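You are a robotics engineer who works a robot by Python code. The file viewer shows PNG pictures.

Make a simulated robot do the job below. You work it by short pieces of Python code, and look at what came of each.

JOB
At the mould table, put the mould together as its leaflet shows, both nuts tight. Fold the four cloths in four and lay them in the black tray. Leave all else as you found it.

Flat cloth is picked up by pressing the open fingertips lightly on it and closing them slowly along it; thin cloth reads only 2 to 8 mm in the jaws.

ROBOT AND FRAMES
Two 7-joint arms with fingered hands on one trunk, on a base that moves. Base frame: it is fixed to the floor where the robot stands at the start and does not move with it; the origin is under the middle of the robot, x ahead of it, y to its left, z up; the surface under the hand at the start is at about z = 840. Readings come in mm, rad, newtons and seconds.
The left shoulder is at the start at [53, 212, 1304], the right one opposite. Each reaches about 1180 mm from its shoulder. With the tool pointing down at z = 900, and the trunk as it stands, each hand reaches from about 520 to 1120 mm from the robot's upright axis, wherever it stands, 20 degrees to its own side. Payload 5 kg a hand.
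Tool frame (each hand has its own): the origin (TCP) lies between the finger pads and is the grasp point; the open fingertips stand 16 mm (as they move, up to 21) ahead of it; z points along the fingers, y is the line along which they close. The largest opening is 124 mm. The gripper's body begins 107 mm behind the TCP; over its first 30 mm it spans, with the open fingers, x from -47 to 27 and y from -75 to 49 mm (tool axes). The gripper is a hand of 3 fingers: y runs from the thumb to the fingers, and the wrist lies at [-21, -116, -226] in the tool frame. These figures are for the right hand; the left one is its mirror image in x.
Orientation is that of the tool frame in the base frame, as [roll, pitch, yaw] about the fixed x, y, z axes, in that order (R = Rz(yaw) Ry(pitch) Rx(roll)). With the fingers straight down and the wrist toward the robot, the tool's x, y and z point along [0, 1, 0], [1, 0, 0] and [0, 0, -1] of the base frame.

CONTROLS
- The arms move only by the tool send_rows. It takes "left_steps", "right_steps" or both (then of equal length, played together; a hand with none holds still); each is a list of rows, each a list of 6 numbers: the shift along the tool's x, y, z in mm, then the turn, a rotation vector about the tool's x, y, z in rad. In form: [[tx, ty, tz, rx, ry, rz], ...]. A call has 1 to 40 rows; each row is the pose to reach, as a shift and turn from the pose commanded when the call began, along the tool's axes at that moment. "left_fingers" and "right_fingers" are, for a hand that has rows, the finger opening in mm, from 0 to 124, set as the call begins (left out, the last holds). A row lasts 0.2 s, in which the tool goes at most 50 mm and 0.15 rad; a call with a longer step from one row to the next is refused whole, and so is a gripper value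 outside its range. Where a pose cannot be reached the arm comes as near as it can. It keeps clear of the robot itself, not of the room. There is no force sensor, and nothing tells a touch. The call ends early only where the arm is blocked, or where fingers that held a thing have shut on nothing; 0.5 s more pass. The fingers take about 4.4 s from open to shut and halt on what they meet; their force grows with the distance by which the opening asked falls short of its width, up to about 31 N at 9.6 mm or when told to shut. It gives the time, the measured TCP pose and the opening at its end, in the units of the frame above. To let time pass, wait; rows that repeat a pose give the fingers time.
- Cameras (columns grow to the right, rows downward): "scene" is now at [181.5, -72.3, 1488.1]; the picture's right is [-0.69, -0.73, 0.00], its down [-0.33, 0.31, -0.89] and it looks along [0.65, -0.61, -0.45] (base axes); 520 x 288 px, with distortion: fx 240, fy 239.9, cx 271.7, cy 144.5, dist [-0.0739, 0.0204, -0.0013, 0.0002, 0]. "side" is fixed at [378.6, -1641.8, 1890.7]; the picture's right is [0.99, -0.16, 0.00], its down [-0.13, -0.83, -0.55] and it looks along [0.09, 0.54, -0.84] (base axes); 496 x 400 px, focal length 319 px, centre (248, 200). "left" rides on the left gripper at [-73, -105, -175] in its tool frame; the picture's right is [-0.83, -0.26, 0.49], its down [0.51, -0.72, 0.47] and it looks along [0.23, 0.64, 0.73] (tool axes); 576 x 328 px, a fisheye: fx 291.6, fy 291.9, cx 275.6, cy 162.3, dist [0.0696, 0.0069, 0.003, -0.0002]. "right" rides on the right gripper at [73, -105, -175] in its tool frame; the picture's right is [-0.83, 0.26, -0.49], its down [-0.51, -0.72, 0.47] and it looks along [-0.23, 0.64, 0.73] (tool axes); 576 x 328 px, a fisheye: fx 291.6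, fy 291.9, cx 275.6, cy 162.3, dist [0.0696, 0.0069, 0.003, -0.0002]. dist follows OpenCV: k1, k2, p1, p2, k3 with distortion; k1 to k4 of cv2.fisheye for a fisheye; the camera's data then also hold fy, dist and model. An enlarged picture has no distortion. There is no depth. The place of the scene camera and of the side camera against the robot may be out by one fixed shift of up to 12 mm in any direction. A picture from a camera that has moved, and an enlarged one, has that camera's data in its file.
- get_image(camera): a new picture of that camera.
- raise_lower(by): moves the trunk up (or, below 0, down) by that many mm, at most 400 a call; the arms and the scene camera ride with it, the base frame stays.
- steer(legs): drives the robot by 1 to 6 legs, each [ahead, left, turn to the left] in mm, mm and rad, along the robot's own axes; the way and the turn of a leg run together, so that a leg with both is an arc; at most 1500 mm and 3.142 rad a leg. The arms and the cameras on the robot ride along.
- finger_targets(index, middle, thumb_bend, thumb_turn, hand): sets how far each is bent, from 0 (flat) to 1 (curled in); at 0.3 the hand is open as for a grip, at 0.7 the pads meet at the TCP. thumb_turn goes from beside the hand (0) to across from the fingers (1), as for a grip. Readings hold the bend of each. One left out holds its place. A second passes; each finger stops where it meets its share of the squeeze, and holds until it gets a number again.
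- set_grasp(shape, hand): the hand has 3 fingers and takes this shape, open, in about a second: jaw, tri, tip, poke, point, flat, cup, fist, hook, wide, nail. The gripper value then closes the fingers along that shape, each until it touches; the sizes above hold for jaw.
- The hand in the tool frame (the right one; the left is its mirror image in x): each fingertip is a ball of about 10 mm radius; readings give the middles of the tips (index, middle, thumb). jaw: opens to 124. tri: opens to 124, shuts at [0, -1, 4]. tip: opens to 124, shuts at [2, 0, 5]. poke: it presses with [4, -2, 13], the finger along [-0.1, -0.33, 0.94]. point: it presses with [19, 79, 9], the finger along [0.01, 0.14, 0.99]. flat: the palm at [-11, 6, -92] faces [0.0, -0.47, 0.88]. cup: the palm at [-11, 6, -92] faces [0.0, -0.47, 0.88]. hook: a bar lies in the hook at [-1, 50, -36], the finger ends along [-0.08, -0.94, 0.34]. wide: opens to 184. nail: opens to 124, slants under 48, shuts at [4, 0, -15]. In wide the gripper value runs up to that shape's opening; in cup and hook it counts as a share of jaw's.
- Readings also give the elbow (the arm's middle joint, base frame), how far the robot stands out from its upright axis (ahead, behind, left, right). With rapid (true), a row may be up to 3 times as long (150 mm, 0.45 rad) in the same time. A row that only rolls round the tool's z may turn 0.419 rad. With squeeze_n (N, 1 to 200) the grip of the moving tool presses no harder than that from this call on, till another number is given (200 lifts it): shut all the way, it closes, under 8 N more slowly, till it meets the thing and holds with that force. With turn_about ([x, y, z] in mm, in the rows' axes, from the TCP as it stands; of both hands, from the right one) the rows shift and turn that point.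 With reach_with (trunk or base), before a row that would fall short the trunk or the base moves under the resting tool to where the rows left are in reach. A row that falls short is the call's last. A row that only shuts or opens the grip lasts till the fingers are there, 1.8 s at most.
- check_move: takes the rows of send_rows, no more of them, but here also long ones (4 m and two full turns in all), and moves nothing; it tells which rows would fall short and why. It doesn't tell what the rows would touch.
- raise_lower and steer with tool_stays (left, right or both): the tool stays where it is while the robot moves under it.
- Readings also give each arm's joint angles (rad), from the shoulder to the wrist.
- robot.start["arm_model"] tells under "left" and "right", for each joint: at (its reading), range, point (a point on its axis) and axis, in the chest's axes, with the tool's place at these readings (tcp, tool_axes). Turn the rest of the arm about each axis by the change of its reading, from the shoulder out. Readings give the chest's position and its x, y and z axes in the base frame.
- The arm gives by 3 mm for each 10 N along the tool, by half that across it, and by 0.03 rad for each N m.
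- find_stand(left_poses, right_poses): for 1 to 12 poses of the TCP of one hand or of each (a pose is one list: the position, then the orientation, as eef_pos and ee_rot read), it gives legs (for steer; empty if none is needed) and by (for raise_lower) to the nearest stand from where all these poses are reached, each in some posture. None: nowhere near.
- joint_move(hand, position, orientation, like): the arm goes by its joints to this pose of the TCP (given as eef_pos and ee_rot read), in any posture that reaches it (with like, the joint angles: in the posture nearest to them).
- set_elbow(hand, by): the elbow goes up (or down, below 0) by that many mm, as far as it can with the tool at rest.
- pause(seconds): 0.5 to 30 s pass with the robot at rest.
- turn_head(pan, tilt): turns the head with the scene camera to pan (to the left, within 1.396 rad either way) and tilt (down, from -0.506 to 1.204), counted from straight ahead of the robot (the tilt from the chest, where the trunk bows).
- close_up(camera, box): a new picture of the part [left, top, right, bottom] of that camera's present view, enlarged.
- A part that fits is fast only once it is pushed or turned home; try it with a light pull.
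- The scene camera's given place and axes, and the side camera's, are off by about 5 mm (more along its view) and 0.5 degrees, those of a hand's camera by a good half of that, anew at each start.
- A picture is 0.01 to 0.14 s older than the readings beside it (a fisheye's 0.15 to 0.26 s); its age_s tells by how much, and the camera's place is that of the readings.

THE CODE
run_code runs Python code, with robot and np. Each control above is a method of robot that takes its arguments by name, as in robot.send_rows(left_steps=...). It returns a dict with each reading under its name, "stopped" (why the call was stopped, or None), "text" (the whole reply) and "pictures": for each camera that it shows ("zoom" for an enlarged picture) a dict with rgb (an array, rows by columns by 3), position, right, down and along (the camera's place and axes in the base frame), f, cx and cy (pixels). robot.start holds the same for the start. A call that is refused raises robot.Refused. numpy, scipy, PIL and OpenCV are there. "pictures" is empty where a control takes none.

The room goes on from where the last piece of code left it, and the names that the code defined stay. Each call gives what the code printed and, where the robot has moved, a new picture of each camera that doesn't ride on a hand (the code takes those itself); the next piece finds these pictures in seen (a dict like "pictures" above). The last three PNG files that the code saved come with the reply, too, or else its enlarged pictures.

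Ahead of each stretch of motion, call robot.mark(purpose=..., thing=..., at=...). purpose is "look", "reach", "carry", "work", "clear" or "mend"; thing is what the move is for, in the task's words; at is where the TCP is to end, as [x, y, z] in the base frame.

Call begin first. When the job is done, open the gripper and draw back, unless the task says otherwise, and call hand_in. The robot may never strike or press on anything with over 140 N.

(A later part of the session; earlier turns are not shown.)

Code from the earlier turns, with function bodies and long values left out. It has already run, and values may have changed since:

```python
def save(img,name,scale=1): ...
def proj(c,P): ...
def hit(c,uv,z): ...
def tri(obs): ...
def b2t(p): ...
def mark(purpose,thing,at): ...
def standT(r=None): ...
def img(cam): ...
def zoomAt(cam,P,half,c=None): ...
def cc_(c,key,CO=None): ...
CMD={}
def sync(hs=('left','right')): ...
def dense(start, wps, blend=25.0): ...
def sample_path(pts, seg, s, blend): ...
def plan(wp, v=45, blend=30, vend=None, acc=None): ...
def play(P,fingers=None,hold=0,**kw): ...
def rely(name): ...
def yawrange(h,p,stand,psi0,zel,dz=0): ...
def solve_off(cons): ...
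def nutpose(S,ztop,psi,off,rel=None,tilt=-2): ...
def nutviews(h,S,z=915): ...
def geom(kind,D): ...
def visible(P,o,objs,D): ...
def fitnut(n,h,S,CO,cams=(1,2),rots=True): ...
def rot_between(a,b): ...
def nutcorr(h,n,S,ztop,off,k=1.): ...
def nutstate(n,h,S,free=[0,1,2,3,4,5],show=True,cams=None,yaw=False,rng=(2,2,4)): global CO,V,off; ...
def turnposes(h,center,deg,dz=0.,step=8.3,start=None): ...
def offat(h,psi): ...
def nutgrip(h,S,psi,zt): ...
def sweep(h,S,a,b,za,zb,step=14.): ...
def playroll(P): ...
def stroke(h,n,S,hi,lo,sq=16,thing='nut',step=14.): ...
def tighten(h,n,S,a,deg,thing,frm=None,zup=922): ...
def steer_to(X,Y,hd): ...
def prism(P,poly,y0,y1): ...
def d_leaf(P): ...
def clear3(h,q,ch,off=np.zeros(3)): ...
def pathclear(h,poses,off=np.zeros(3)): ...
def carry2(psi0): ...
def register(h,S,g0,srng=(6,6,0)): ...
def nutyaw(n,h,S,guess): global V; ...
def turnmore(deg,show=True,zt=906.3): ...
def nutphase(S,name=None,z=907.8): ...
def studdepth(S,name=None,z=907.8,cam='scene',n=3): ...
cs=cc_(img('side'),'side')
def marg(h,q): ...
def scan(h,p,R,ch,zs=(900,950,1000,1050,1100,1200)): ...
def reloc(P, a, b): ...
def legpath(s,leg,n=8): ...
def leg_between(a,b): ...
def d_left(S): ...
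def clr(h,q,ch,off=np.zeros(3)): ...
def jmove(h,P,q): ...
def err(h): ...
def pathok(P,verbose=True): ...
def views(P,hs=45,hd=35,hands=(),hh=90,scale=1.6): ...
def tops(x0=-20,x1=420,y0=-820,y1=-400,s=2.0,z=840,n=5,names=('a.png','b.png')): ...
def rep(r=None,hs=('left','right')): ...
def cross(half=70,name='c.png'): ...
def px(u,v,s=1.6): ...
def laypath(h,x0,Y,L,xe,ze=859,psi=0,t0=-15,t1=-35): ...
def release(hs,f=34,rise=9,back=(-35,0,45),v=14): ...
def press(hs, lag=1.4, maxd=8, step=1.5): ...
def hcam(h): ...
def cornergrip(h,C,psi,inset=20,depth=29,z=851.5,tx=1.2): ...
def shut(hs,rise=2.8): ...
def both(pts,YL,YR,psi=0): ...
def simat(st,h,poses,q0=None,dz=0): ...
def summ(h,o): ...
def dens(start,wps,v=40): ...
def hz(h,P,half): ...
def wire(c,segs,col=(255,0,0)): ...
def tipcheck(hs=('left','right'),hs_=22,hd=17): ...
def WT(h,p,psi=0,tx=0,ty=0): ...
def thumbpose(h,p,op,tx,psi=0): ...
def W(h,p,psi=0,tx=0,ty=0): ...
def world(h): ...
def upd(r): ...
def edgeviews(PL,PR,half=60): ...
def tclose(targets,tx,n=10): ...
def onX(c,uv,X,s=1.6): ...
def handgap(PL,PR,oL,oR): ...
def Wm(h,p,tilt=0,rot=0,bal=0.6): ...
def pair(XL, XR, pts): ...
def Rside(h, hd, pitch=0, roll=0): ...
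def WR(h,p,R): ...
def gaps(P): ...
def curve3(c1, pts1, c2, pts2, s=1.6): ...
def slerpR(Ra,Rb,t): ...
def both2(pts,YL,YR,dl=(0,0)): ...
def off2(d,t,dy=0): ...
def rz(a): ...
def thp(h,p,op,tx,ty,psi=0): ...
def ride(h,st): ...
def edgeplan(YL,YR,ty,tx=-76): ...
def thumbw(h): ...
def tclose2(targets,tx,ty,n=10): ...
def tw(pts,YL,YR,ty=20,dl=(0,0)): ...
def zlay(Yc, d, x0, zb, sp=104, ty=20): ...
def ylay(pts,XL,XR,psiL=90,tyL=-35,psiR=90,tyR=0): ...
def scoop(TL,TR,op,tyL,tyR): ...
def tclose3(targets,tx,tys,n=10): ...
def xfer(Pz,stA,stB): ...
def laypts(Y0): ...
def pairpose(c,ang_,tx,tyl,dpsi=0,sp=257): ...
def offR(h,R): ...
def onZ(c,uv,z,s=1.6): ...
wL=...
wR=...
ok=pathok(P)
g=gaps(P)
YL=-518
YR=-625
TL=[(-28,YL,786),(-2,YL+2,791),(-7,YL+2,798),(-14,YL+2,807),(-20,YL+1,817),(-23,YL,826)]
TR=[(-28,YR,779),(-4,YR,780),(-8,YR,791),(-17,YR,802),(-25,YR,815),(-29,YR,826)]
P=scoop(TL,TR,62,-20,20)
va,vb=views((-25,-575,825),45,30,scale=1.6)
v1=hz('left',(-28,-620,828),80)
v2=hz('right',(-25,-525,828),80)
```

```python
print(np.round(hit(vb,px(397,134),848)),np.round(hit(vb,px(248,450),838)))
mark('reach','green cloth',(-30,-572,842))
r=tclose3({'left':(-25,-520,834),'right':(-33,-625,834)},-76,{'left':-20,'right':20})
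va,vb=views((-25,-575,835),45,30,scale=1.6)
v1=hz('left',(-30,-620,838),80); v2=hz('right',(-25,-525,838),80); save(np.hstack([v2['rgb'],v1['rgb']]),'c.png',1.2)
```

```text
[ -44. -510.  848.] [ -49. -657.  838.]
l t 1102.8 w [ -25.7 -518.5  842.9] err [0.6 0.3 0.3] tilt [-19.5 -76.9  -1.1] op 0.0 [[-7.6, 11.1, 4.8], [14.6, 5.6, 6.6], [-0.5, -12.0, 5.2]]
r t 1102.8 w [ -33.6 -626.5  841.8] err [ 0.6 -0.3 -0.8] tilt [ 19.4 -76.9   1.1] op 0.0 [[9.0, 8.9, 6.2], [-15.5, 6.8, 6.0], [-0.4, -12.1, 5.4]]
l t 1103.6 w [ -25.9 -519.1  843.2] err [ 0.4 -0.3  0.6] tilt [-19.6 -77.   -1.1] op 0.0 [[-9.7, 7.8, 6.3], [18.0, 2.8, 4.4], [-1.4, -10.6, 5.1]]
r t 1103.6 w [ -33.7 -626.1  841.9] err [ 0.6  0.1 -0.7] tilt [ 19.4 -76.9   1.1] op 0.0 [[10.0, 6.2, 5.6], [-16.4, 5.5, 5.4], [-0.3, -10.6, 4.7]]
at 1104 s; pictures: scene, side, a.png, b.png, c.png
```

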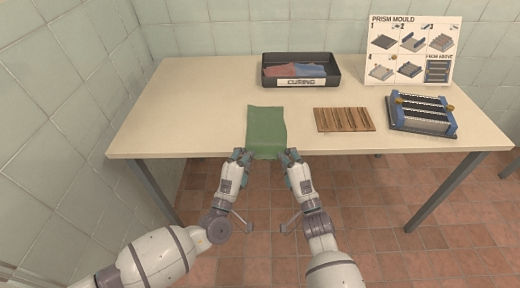

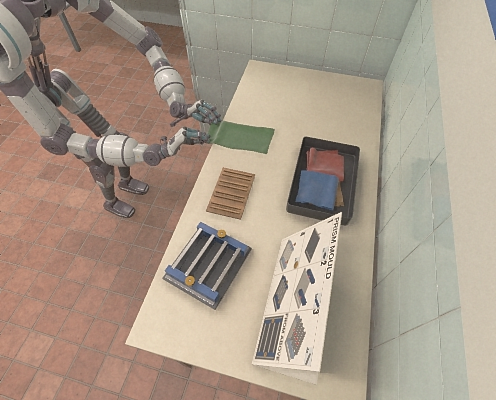

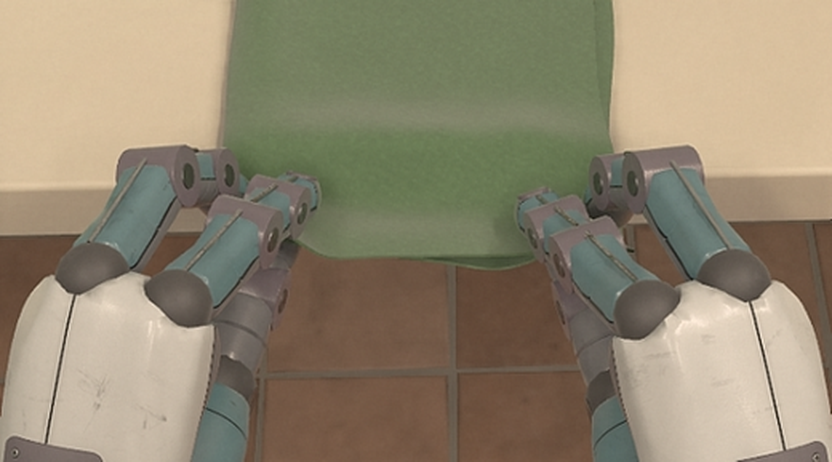

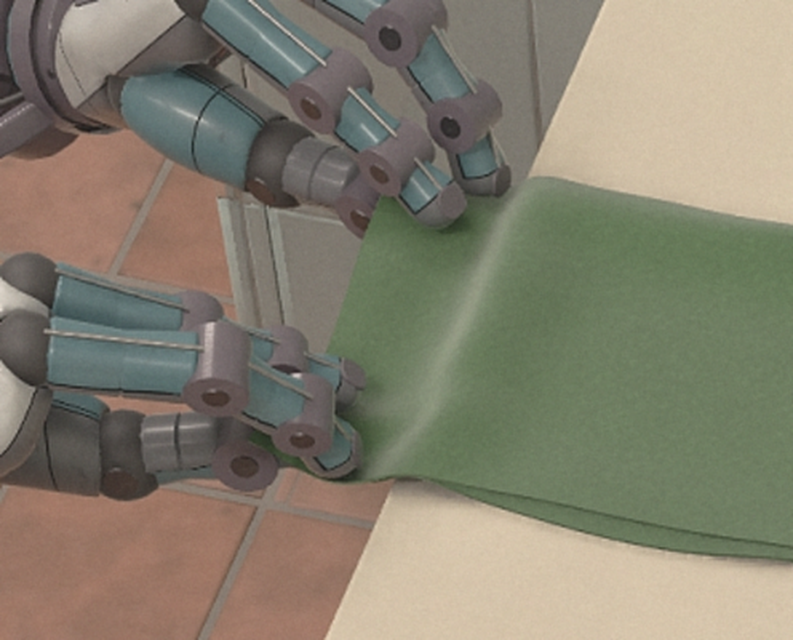

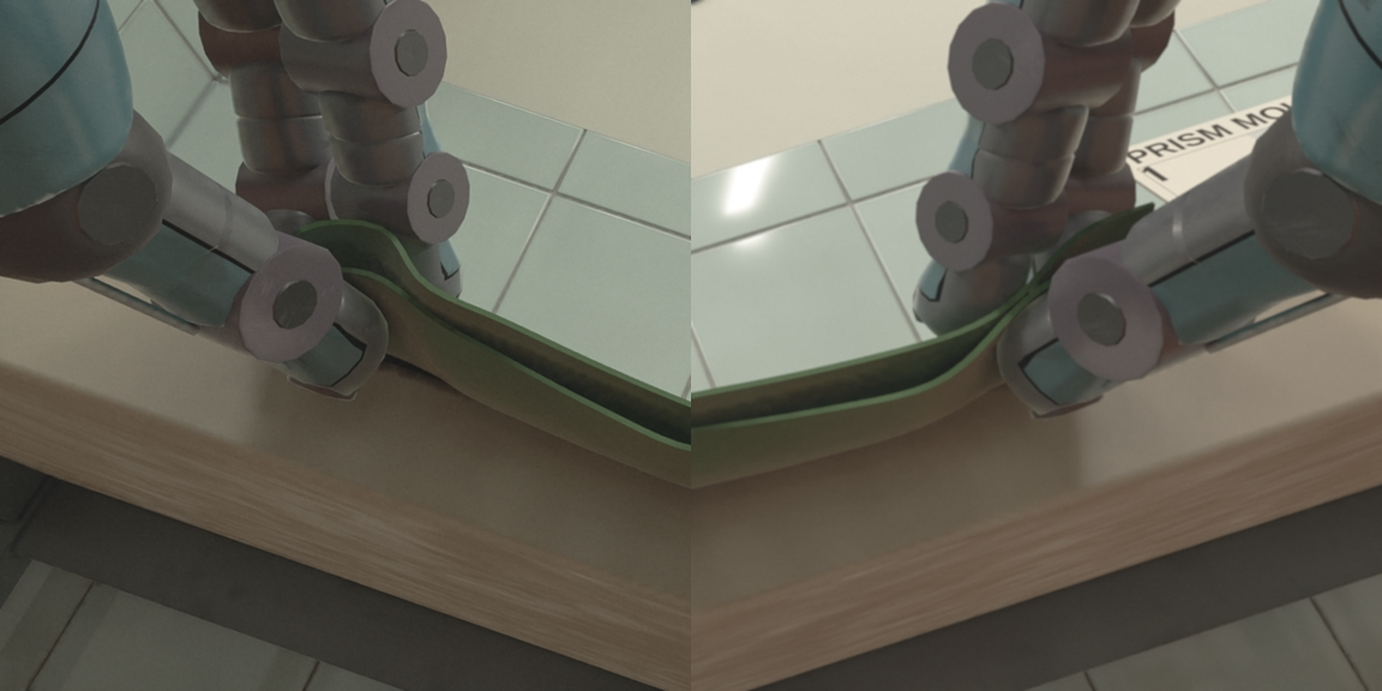

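```python
wp=tw([(-18,885,-62),(35,990,-38),(115,1100,-22),(180,1205,-14)],-520,-625)
wp['right'][0]=W('right',(-24,-625,885),0,-62,20)
for i,dy in ((2,-25),(3,-60)):
    for h in wp: wp[h][i]=(wp[h][i][0]+[0,dy,0],wp[h][i][1])
D={h:dense(CMD[h],w) for h,w in wp.items()}; seg=np.max([D[h][1] for h in D],0)
s=[];x=0
while x<seg.sum()-1:
    v=np.interp(x,[0,20,170,260,seg.sum()-70,seg.sum()],[12,20,22,38,36,10]); x=min(seg.sum(),x+v); s.append(x)
P={h:sample_path(D[h][0],seg,np.array(s),40) for h in D}
ok=pathok(P); print(ok,min(gaps(P)))
if ok:
    mark('carry','green cloth',(180,-632,1205))
    r=play(P,hold=3); rep(); print(r['left_joint angles'],r['right_joint angles'])
    va,vb=views((180,-632,1040),70,50,scale=1.6)
    save(np.hstack([img('left')['rgb'],img('right')['rgb']]),'c.png',1.3)
```

```text
left 20 rows {'leaf': 559, 'back': 496, 'left': 79, 'table': 86} err 0.0 marg 0.49 elb [-252. -177. 1213.] q [ 1.68  0.54 -1.    1.53  0.8  -1.18  1.01]
right 20 rows {'leaf': 450, 'back': 495, 'left': 674, 'table': 102} err 0.0 marg 0.43 elb [-300. -942. 1108.] q [ 1.44  0.29 -0.49  1.46  0.64 -1.35  0.56]
True 44
l t 1108.4 w [ 181.  -580.3 1205.1] err [ 1.  -0.3  0. ] tilt [  0.3 -14.2 -20.1] op 0.0 [[-9.7, 7.7, 6.3], [16.6, 2.3, 4.8], [-1.4, -10.6, 5.1]]
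r t 1108.4 w [ 180.9 -685.5 1204.7] err [ 0.9 -0.5 -0.3] tilt [ -0.2 -14.2  20. ] op 0.0 [[9.0, 5.5, 6.0], [-15.4, 5.2, 3.8], [-1.2, -8.6, 4.2]]
[1.677, 0.539, -0.998, 1.525, 0.789, -1.178, 1.012] [1.429, 0.281, -0.475, 1.463, 0.627, -1.351, 0.546]
at 1110 s; pictures: scene, side, a.png, b.png, c.png
```

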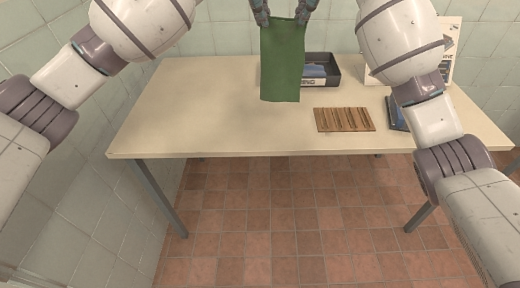

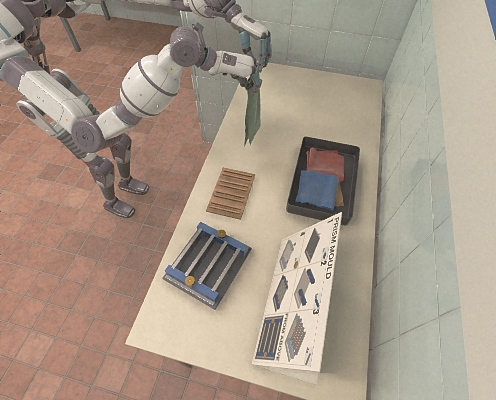

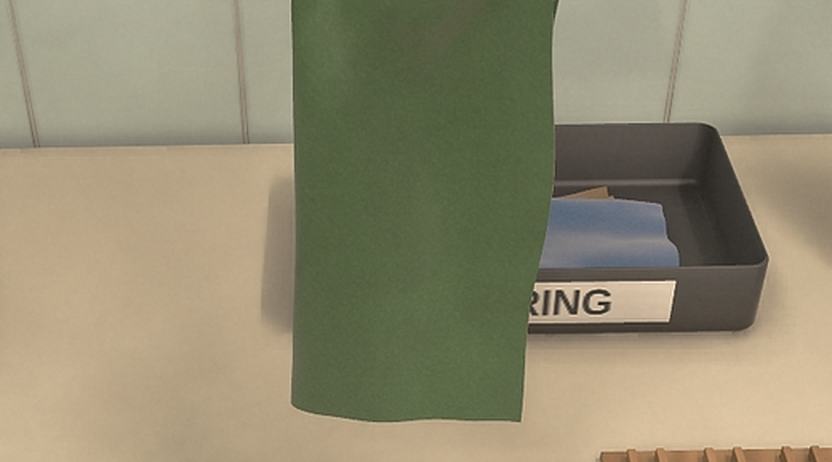

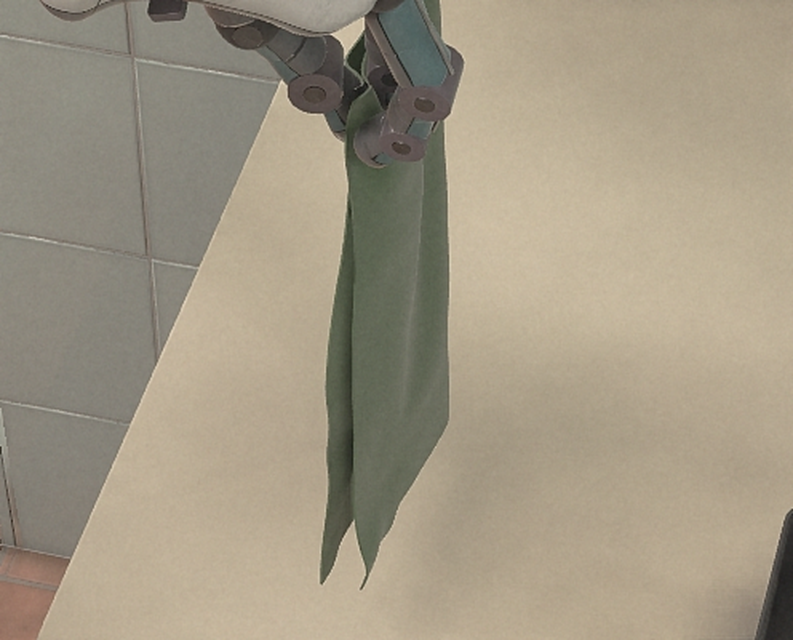

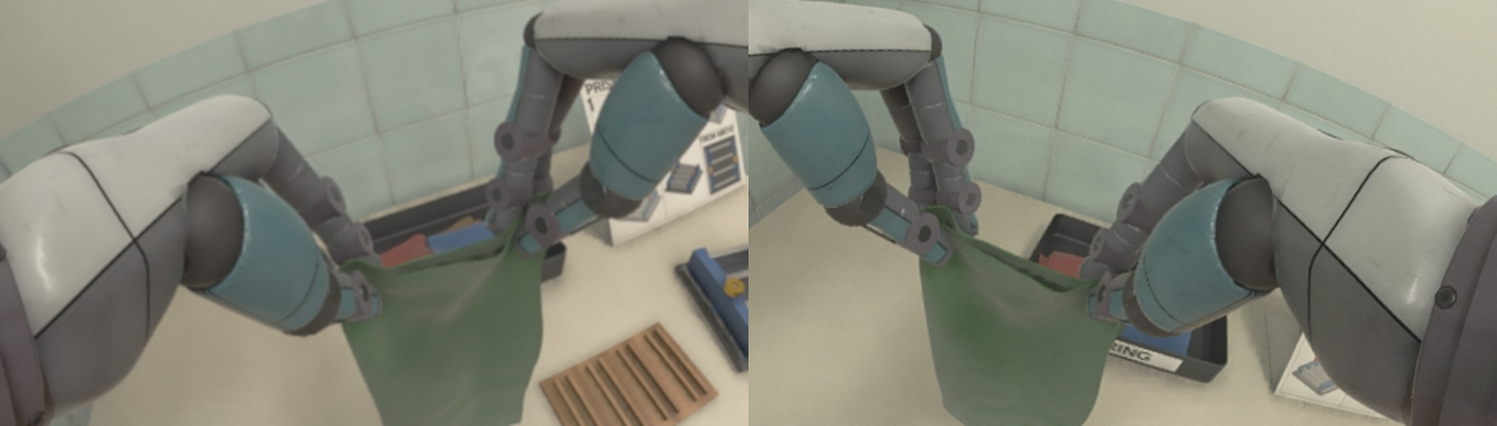

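```python
print(tri([(va,px(522,421)),(vb,px(321,584))]), onX(va,(291,403),180))
mark('carry','green cloth',(325,-650,1205))
r=upd(robot.steer(legs=[steer_to(-603,-592,-4)])); sync(); print(r['stopped'],np.round(standT(),1)); rep()
if not r['stopped']:
    r=upd(robot.steer(legs=[steer_to(-440,-615,-4)],tool_stays='both')); sync(); print(r['stopped'],np.round(standT(),1)); rep()
    print(r['left_joint angles'],r['right_joint angles'],b2t(r['left_elbow']).round(),b2t(r['right_elbow']).round())
Yc=-651
wp=tw([(345,1165,-9),(420,1150,0),(490,1119,6),(555,1065,5),(605,1020,-2),(630,995,-8),(575,997,-8),(515,977,-13),(474,935,-21),(464,905,-25)],Yc+52.5,Yc-52.5)
print(pathok(plan(wp,v=28,blend=30)))
```

```text
(array([ 159.69, -701.44,  920.95]), array([0.24, 0.24])) [ 180. -554.  924.]
None [-610.3 -599.2   -4.5]
l t 1111.6 w [ 325.2 -603.5 1205. ] err [0. 0. 0.] tilt [ -0.  -14.2 -20.1] op 0.0 [[-9.7, 7.7, 6.3], [16.6, 2.3, 4.8], [-1.4, -10.6, 5.1]]
r t 1111.6 w [ 324.5 -708.5 1204.7] err [0. 0. 0.] tilt [ -0.6 -14.2  20. ] op 0.0 [[9.0, 5.5, 6.0], [-15.4, 5.2, 3.8], [-1.2, -8.6, 4.2]]
None [-439.1 -605.9   -3.8]
l t 1116.0 w [ 323.  -602.1 1205.5] err [0. 0. 0.] tilt [  0.1 -14.  -20.1] op 0.0 [[-9.7, 7.7, 6.3], [16.0, 1.7, 4.8], [-1.4, -10.6, 5.1]]
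r t 1116.0 w [ 322.1 -706.9 1205.2] err [0. 0. 0.] tilt [ -0.6 -14.4  20.1] op 0.0 [[9.0, 5.5, 6.0], [-15.4, 5.2, 3.8], [-1.2, -8.6, 4.2]]
[1.593, 0.712, -0.965, 2.026, 0.761, -1.388, 1.257] [1.239, 0.389, -0.426, 1.991, 0.614, -1.6, 0.756] [  13. -133. 1194.] [  -45. -1014.  1040.]
left 23 rows {'leaf': 405, 'back': 54, 'left': 151, 'table': 58} err 0.0 marg 0.51 elb [ -35. -185. 1035.] q [ 1.2   0.58 -1.02  1.57  0.18 -0.75  1.25]
right 23 rows {'leaf': 186, 'back': 54, 'left': 753, 'table': 58} err 0.0 marg 0.41 elb [-127. -969.  935.] q [ 0.95  0.31 -0.51  1.51  0.39 -0.77  0.51]
True
at 1117 s; pictures: scene, side
```

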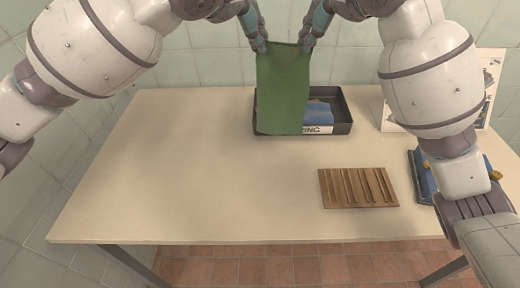

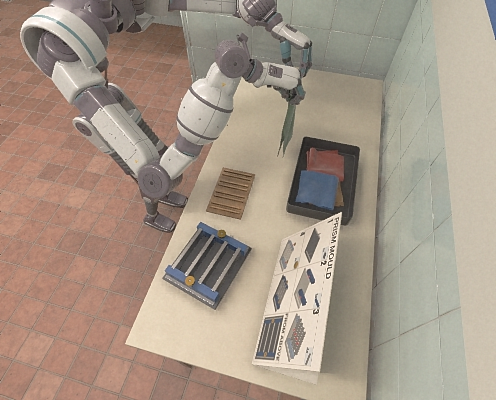

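```python
Yc=-657
wp=tw([(340,1165,-9),(420,1150,0),(490,1119,6),(555,1065,5)],Yc+52.5,Yc-52.5)
P=plan(wp,v=28,blend=40)
mark('work','green cloth',(555,Yc,1065))
r=play(P,hold=1); rep()
va,vb=views((470,-657,900),55,42,scale=1.6)
```

```text
l t 1120.0 w [ 555.3 -604.5 1065.1] err [0.3 0.  0.1] tilt [ -0.   5. -20.] op 0.0 [[-9.7, 7.7, 6.3], [16.0, 1.7, 4.8], [-1.4, -10.6, 5.1]]
r t 1120.0 w [ 555.  -709.7 1064.8] err [-0.  -0.2 -0.2] tilt [ 0.1  5.1 20. ] op 0.0 [[9.0, 5.5, 6.0], [-15.4, 5.2, 3.8], [-1.1, -7.7, 3.1]]
at 1122 s; pictures: scene, side, a.png, b.png
```

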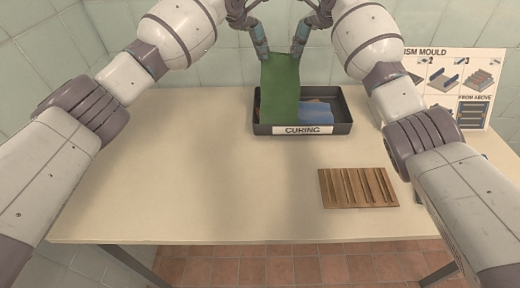

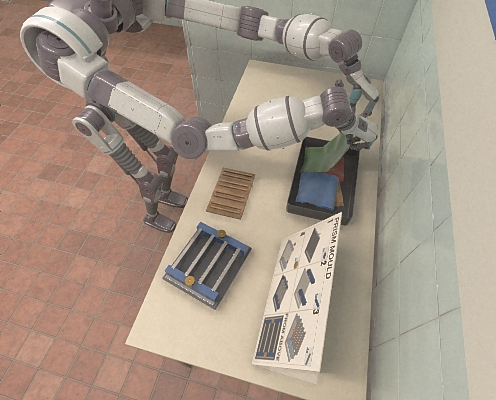

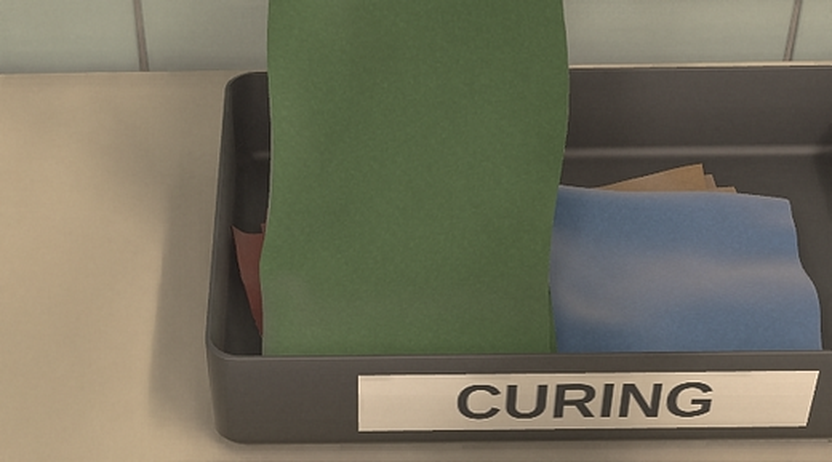

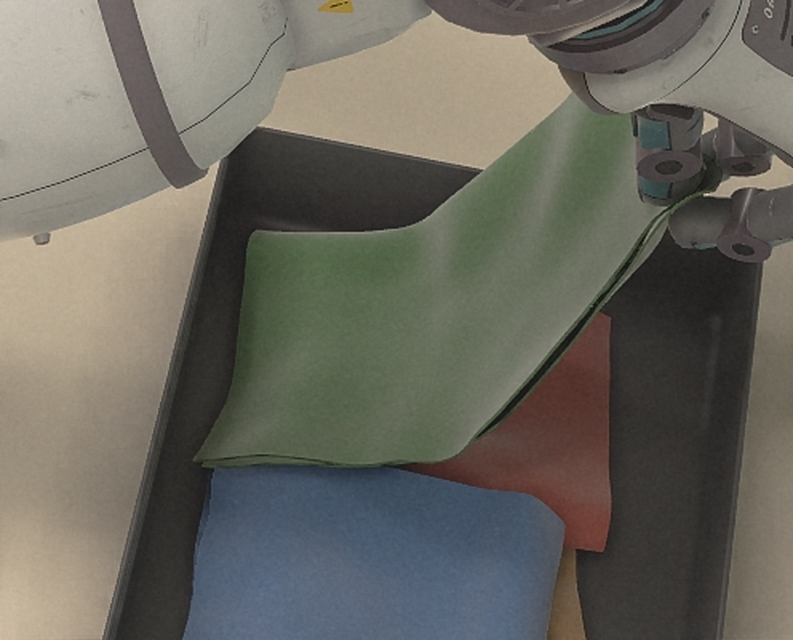

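```python
print([np.round(hit(vb,px(*uv),z)).ravel() for uv,z in [((195,460),876),((250,235),875),((233,380),872)]])
P=plan(tw([(600,1024,-2),(632,996,-9)],Yc+52.5,Yc-52.5),v=20,blend=30)
mark('work','green cloth',(632,Yc,996))
r=play(P,hold=1); rep()
va,vb=views((480,-657,890),50,42,scale=1.6)
```

```text
[array([ 399., -735.,  876.]), array([ 401., -601.,  875.]), array([ 407., -684.,  872.])]
l t 1124.3 w [ 631.9 -604.9  995.7] err [-0.1 -0.4 -0.3] tilt [ -0.1  -8.9 -19.9] op 0.0 [[-9.7, 7.7, 6.3], [16.0, 1.7, 4.8], [-1.4, -10.6, 5.1]]
r t 1124.3 w [ 632.2 -709.2  995.7] err [ 0.2  0.3 -0.3] tilt [-0.2 -9.  20.1] op 0.0 [[9.5, 4.3, 5.6], [-15.4, 5.2, 3.8], [-1.3, -8.0, 4.1]]
at 1124 s; pictures: scene, side, a.png, b.png
```

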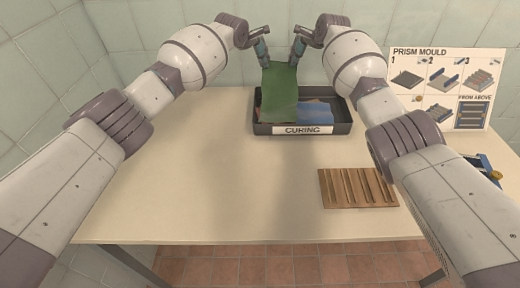

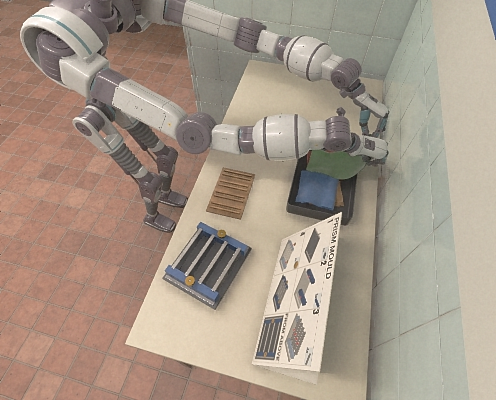

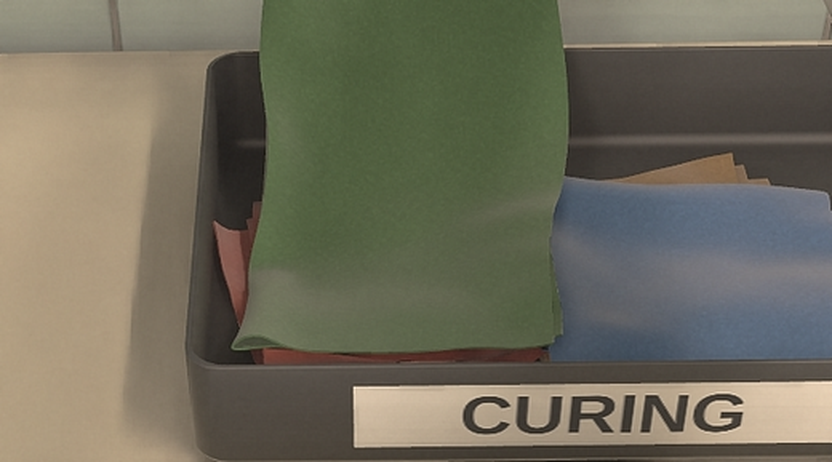

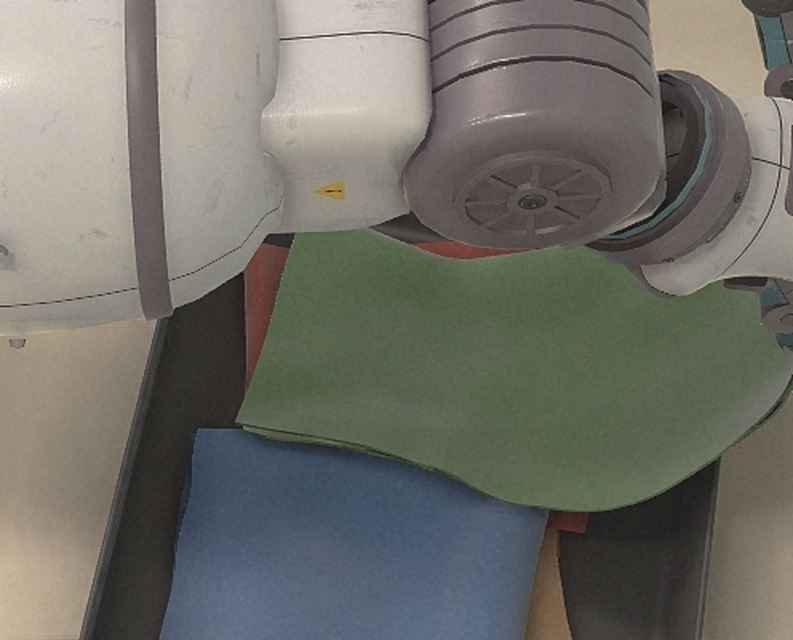

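```python
print(tri([(va,px(553,343)),(vb,px(236,422))]))
for z in (875,885,892): print(z,onZ(va,(231,348),z),onZ(va,(400,350),z),onZ(vb,(295,233),z),onZ(vb,(265,330),z))
```

```text
(array([ 422.16, -716.38,  873.01]), array([0.04, 0.04]))
875 [ 420. -574.  875.] [ 417. -648.  875.] [ 430. -604.  875.] [ 426. -664.  875.]
885 [ 409. -574.  885.] [ 405. -648.  885.] [ 430. -614.  885.] [ 426. -673.  885.]
892 [ 401. -575.  892.] [ 398. -648.  892.] [ 430. -620.  892.] [ 426. -679.  892.]
at 1124 s; pictures: none, as the robot has not moved
```

```python
x0=424
wp=tw([(x0+150,999,-8),(x0+95,980,-13),(x0+58,938,-21),(x0+48,906,-26)],Yc+53.5,Yc-51.5)
P=plan(wp,v=26,blend=30)
ok=pathok(P); print(ok,min(gaps(P)))
if ok:
    mark('work','green cloth',(x0+48,Yc,906))
    r=play(P,hold=1); rep()
    va,vb=views((490,-657,885),45,42,scale=1.6)
    cross(95)
```

```text
left 10 rows {'leaf': 398, 'back': 49, 'left': 209, 'table': 57} err 0.0 marg 0.71 elb [ -33. -194. 1031.] q [ 1.19  0.56 -1.01  1.55  0.16 -0.73  1.24]
right 10 rows {'leaf': 178, 'back': 49, 'left': 758, 'table': 58} err 0.0 marg 0.5 elb [-125. -963.  933.] q [ 0.95  0.29 -0.49  1.49  0.39 -0.75  0.47]
True 44
l t 1127.0 w [ 472.  -604.1  905.2] err [ 0.  -0.6 -0.8] tilt [ -8.9 -28.2 -15.8] op 0.0 [[-9.7, 7.7, 6.3], [16.0, 1.7, 4.8], [-1.4, -10.6, 5.1]]
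r t 1127.0 w [ 472.6 -707.5  905.7] err [ 0.6  1.  -0.3] tilt [  8.8 -28.6  15.8] op 0.0 [[9.5, 4.3, 5.6], [-15.4, 5.2, 3.8], [-2.3, -9.6, 3.4]]
at 1127 s; pictures: scene, side, a.png, b.png, c.png
```

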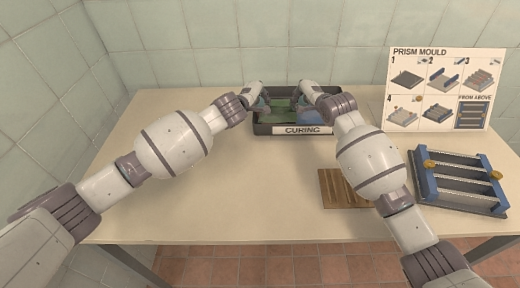

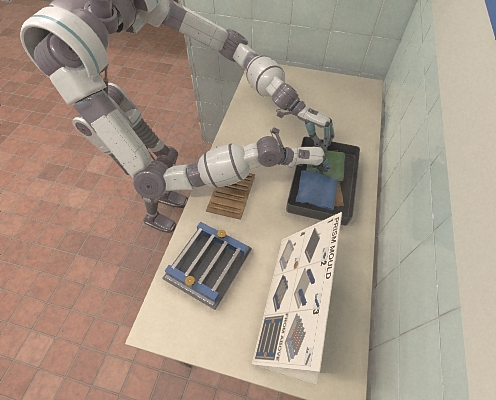

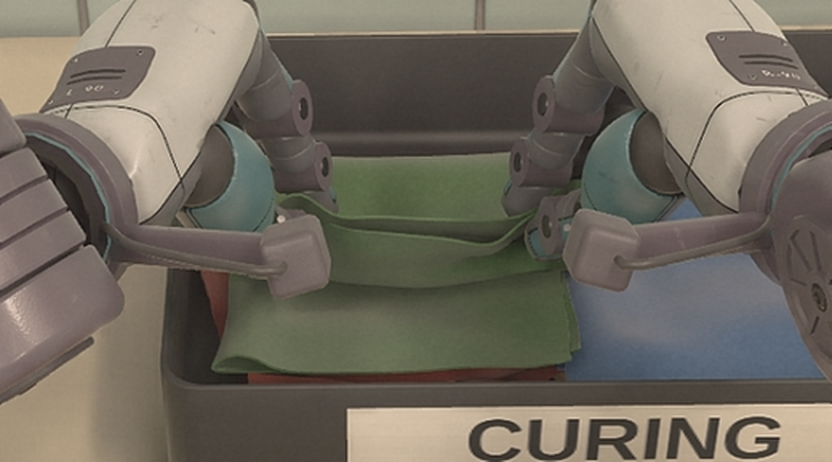

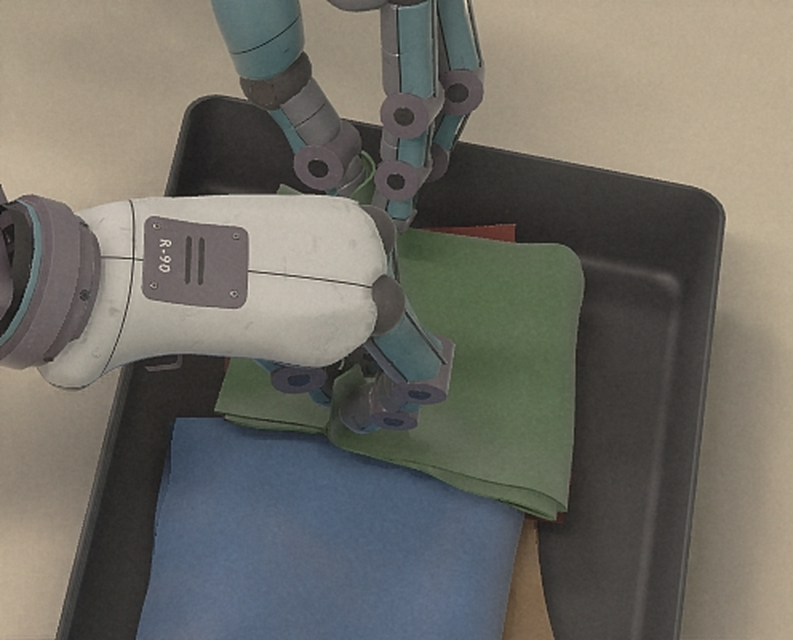

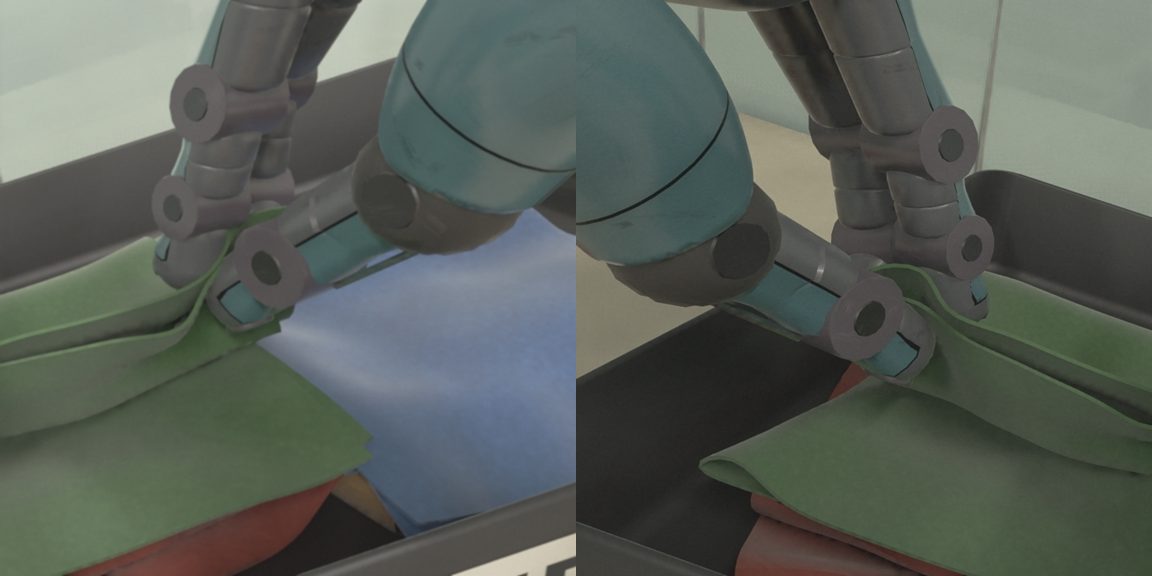

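```python
print([onZ(vb,uv,z) for uv,z in [((567,512),878),((576,390),868),((584,275),868),((216,411),873),((282,186),872)]])
```

```text
[array([ 572., -736.,  878.]), array([ 571., -661.,  868.]), array([ 568., -594.,  868.]), array([ 423., -717.,  873.]), array([ 430., -580.,  872.])]
at 1127 s; pictures: none, as the robot has not moved
```

```python
def tw2(pts,dxR=-5): 
    w=tw(pts,Yc+53.5,Yc-51.5); w['right']=[(p+[dxR,0,0],R) for p,R in w['right']]; return w
xa=x0+47; za=905
r=play(tw2([(xa,za,-26)]))
mark('clear','green cloth',(390,Yc,1040))
r=play(tw2([(xa,za+4,-26),(xa-1,za+8,-26)]),{'left':24,'right':24})
wp=tw2([(xa-18,za+26,-26),(xa-36,za+64,-25)])
wp['left'].append(W('left',(370,Yc+110,1050),0,-24,-20)); wp['right'].append(W('right',(370,Yc-110,1050),0,-24,20))
P=plan(wp,v=24,blend=20); r=play(P); rep()
va,vb=views((490,-700,875),55,48,scale=1.6)
save(np.hstack([hz('left',(480,-670,870),80)['rgb'],hz('right',(480,-640,870),80)['rgb']]),'c.png',1.2)
```

```text
l t 1131.4 w [ 370.3 -546.4 1049.6] err [ 0.3  0.6 -0.4] tilt [ -8.4 -26.5 -16.5] op 26.0 [[-9.7, 22.3, 5.0], [14.9, 21.1, 5.0], [-0.7, -24.2, 3.2]]
r t 1131.4 w [ 370.4 -766.8 1049.1] err [ 0.4  0.2 -0.9] tilt [  8.4 -26.7  16.3] op 25.9 [[8.9, 22.2, 4.8], [-16.3, 22.0, 5.1], [-0.9, -22.5, 2.9]]
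at 1131 s; pictures: scene, side, a.png, b.png, c.png
```

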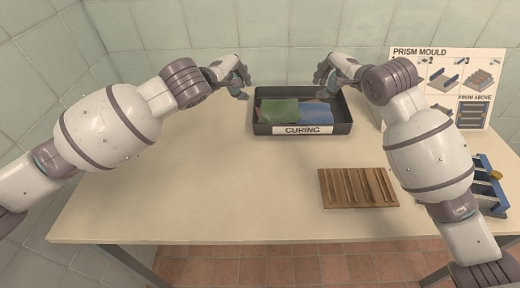

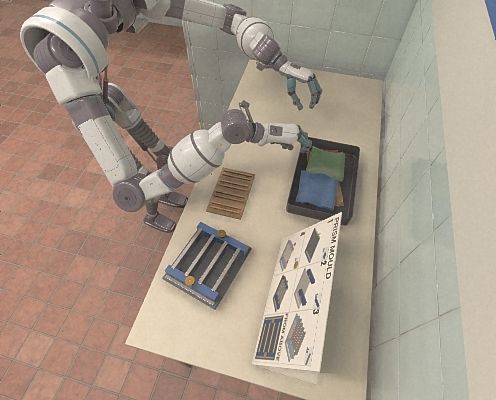

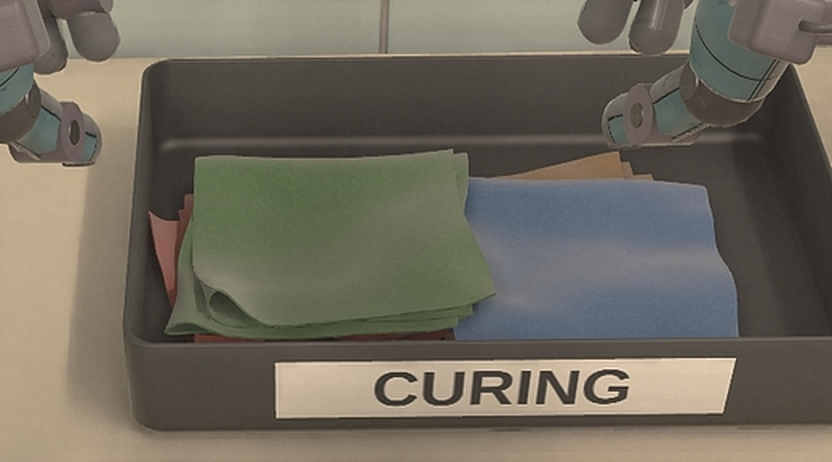

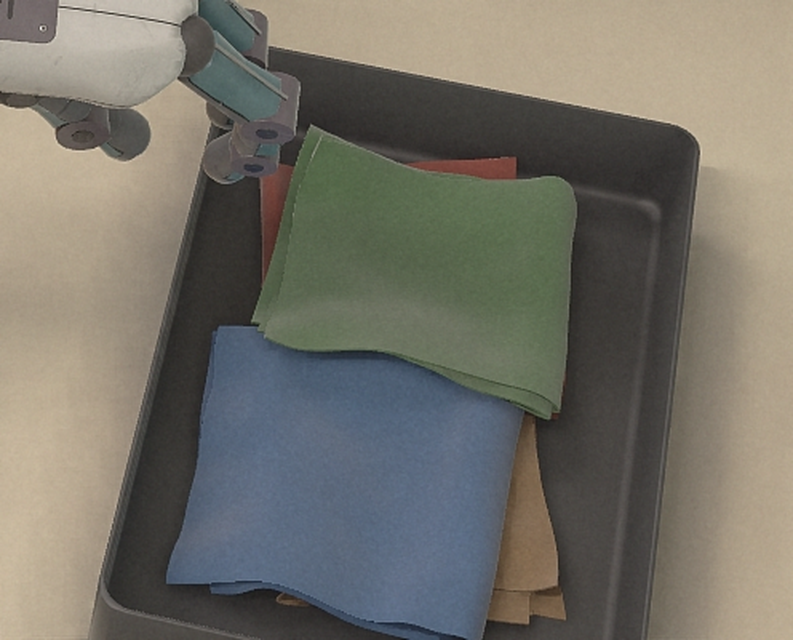

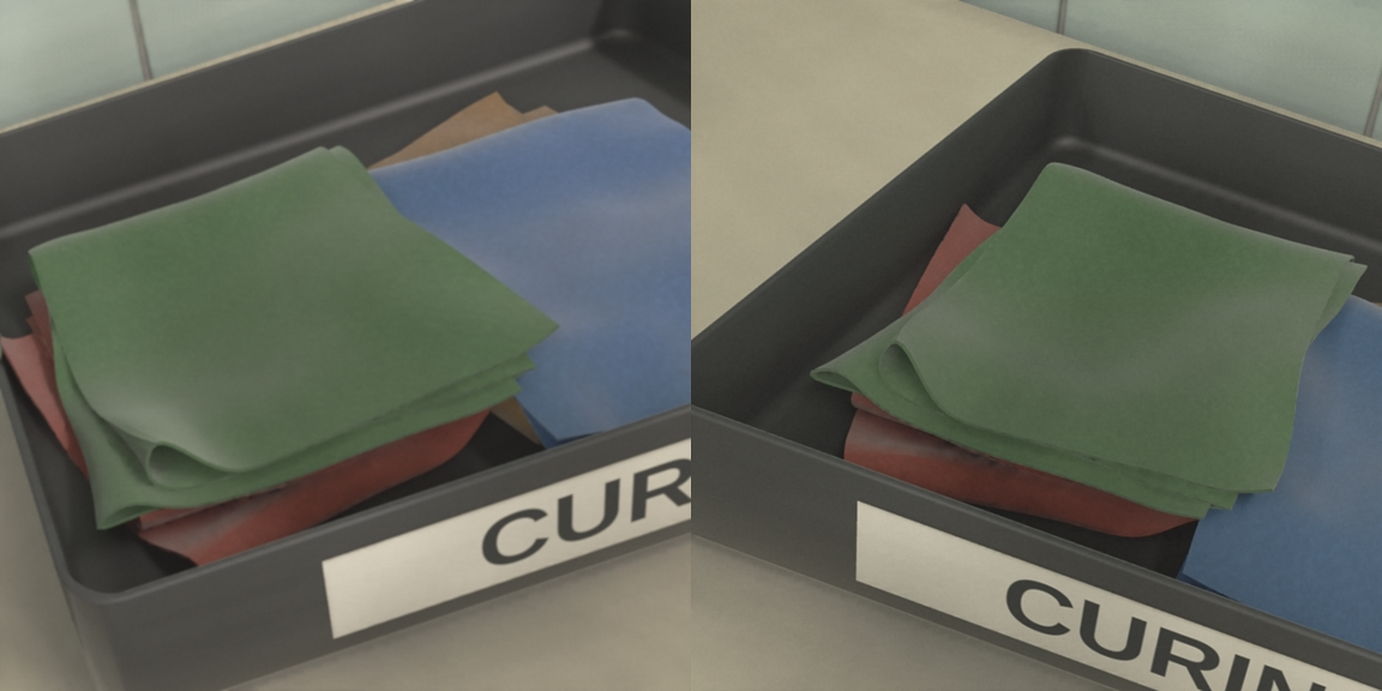

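```python
wp={'left':[W('left',(190,-440,1085),0,-30,-18)],'right':[W('right',(190,-800,1085),0,-30,18)]}
P=plan(wp,v=36,blend=30); ok=pathok(P); print(ok,min(gaps(P)))
if ok:
    mark('clear','green cloth',(190,-800,1085))
    r=play(P,{'left':110,'right':110},hold=3); rep()
    r=robot.pause(seconds=1.5); upd(r)
    vt=cc_(zoomAt('side',np.array((500,-735,860.)),52,cs),'side'); save(vt['rgb'],'a.png',1.6)
    vm=cc_(zoomAt('side',np.array((280,-1210,900.)),100,cs),'side'); save(vm['rgb'],'b.png',2.0)
    vs=cc_(zoomAt('scene',np.array((163,-1188,880.)),55,cc_(img('scene'),'scene')),'scene'); save(vs['rgb'],'c.png',1.6)
    print([np.round(hit(vt,px(*uv),897)).ravel() for uv in [(122,500),(610,605),(668,72),(243,2)]])
```

```text
left 8 rows {'leaf': 495, 'back': 326, 'left': -22, 'table': 206} err 0.0 marg 0.04 elb [-220.   38. 1178.] q [ 1.    1.26 -0.82  2.47  0.24 -0.99  1.48]
right 8 rows {'leaf': 244, 'back': 326, 'left': 815, 'table': 139} err 0.0 marg 0.11 elb [ -290. -1116.   938.] q [ 0.61  0.65 -0.2   2.4   0.47 -1.16  0.69]
False 166
at 1131 s; pictures: scene, side
```

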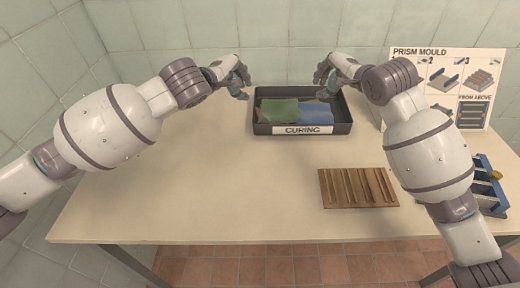

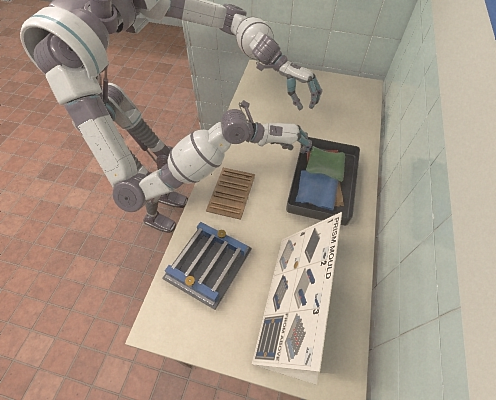

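```python
wp={'left':[W('left',(360,-546,1090),0,-26,-18)],'right':[W('right',(360,-770,1090),0,-26,18)]}
P=plan(wp,v=12,blend=30); ok=pathok(P); print(ok,min(gaps(P)))
if ok:
    mark('clear','green cloth',(60,-770,1090))
    r=play(P,{'left':110,'right':110},hold=1)
    r=upd(robot.steer(legs=[[-300,0,0]])); sync(); print(r['stopped'],np.round(standT(),1)); rep()
    vt=cc_(zoomAt('side',np.array((500,-735,860.)),52,cs),'side'); save(vt['rgb'],'a.png',1.6)
    vm=cc_(zoomAt('side',np.array((280,-1210,900.)),100,cs),'side'); save(vm['rgb'],'b.png',2.0)
    vs=cc_(zoomAt('side',np.array((163,-1188,880.)),50,cs),'side'); save(vs['rgb'],'c.png',1.6)
    print([np.round(hit(vt,px(*uv),897)).ravel() for uv in [(122,500),(610,605),(668,72),(243,2)]])
```

```text
left 6 rows {'leaf': 486, 'back': 316, 'left': 110, 'table': 193} err 0.0 marg 0.47 elb [ -56.  -94. 1109.] q [ 1.3   0.81 -0.93  2.04  0.39 -1.1   1.22]
right 6 rows {'leaf': 242, 'back': 316, 'left': 813, 'table': 132} err 0.0 marg 0.54 elb [ -143. -1050.   966.] q [ 0.96  0.48 -0.38  1.97  0.49 -1.17  0.59]
True 149
None [-740.3 -588.3   -4.1]
l t 1135.8 w [  59.8 -526.1 1089.1] err [0. 0. 0.] tilt [ -8.2 -28.1 -14.4] op 109.2 [[-9.0, 64.5, 5.0], [15.3, 65.2, 4.2], [0.6, -66.2, 2.5]]
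r t 1135.8 w [  60.  -750.1 1089.3] err [0. 0. 0.] tilt [  8.2 -27.8  14.6] op 108.8 [[8.9, 65.3, 5.7], [-15.9, 64.0, 4.5], [0.5, -65.8, 3.5]]
[array([ 382., -907.,  897.]), array([ 615., -906.,  897.]), array([ 617., -558.,  897.]), array([ 384., -566.,  897.])]
at 1136 s; pictures: scene, side, a.png, b.png, c.png
```

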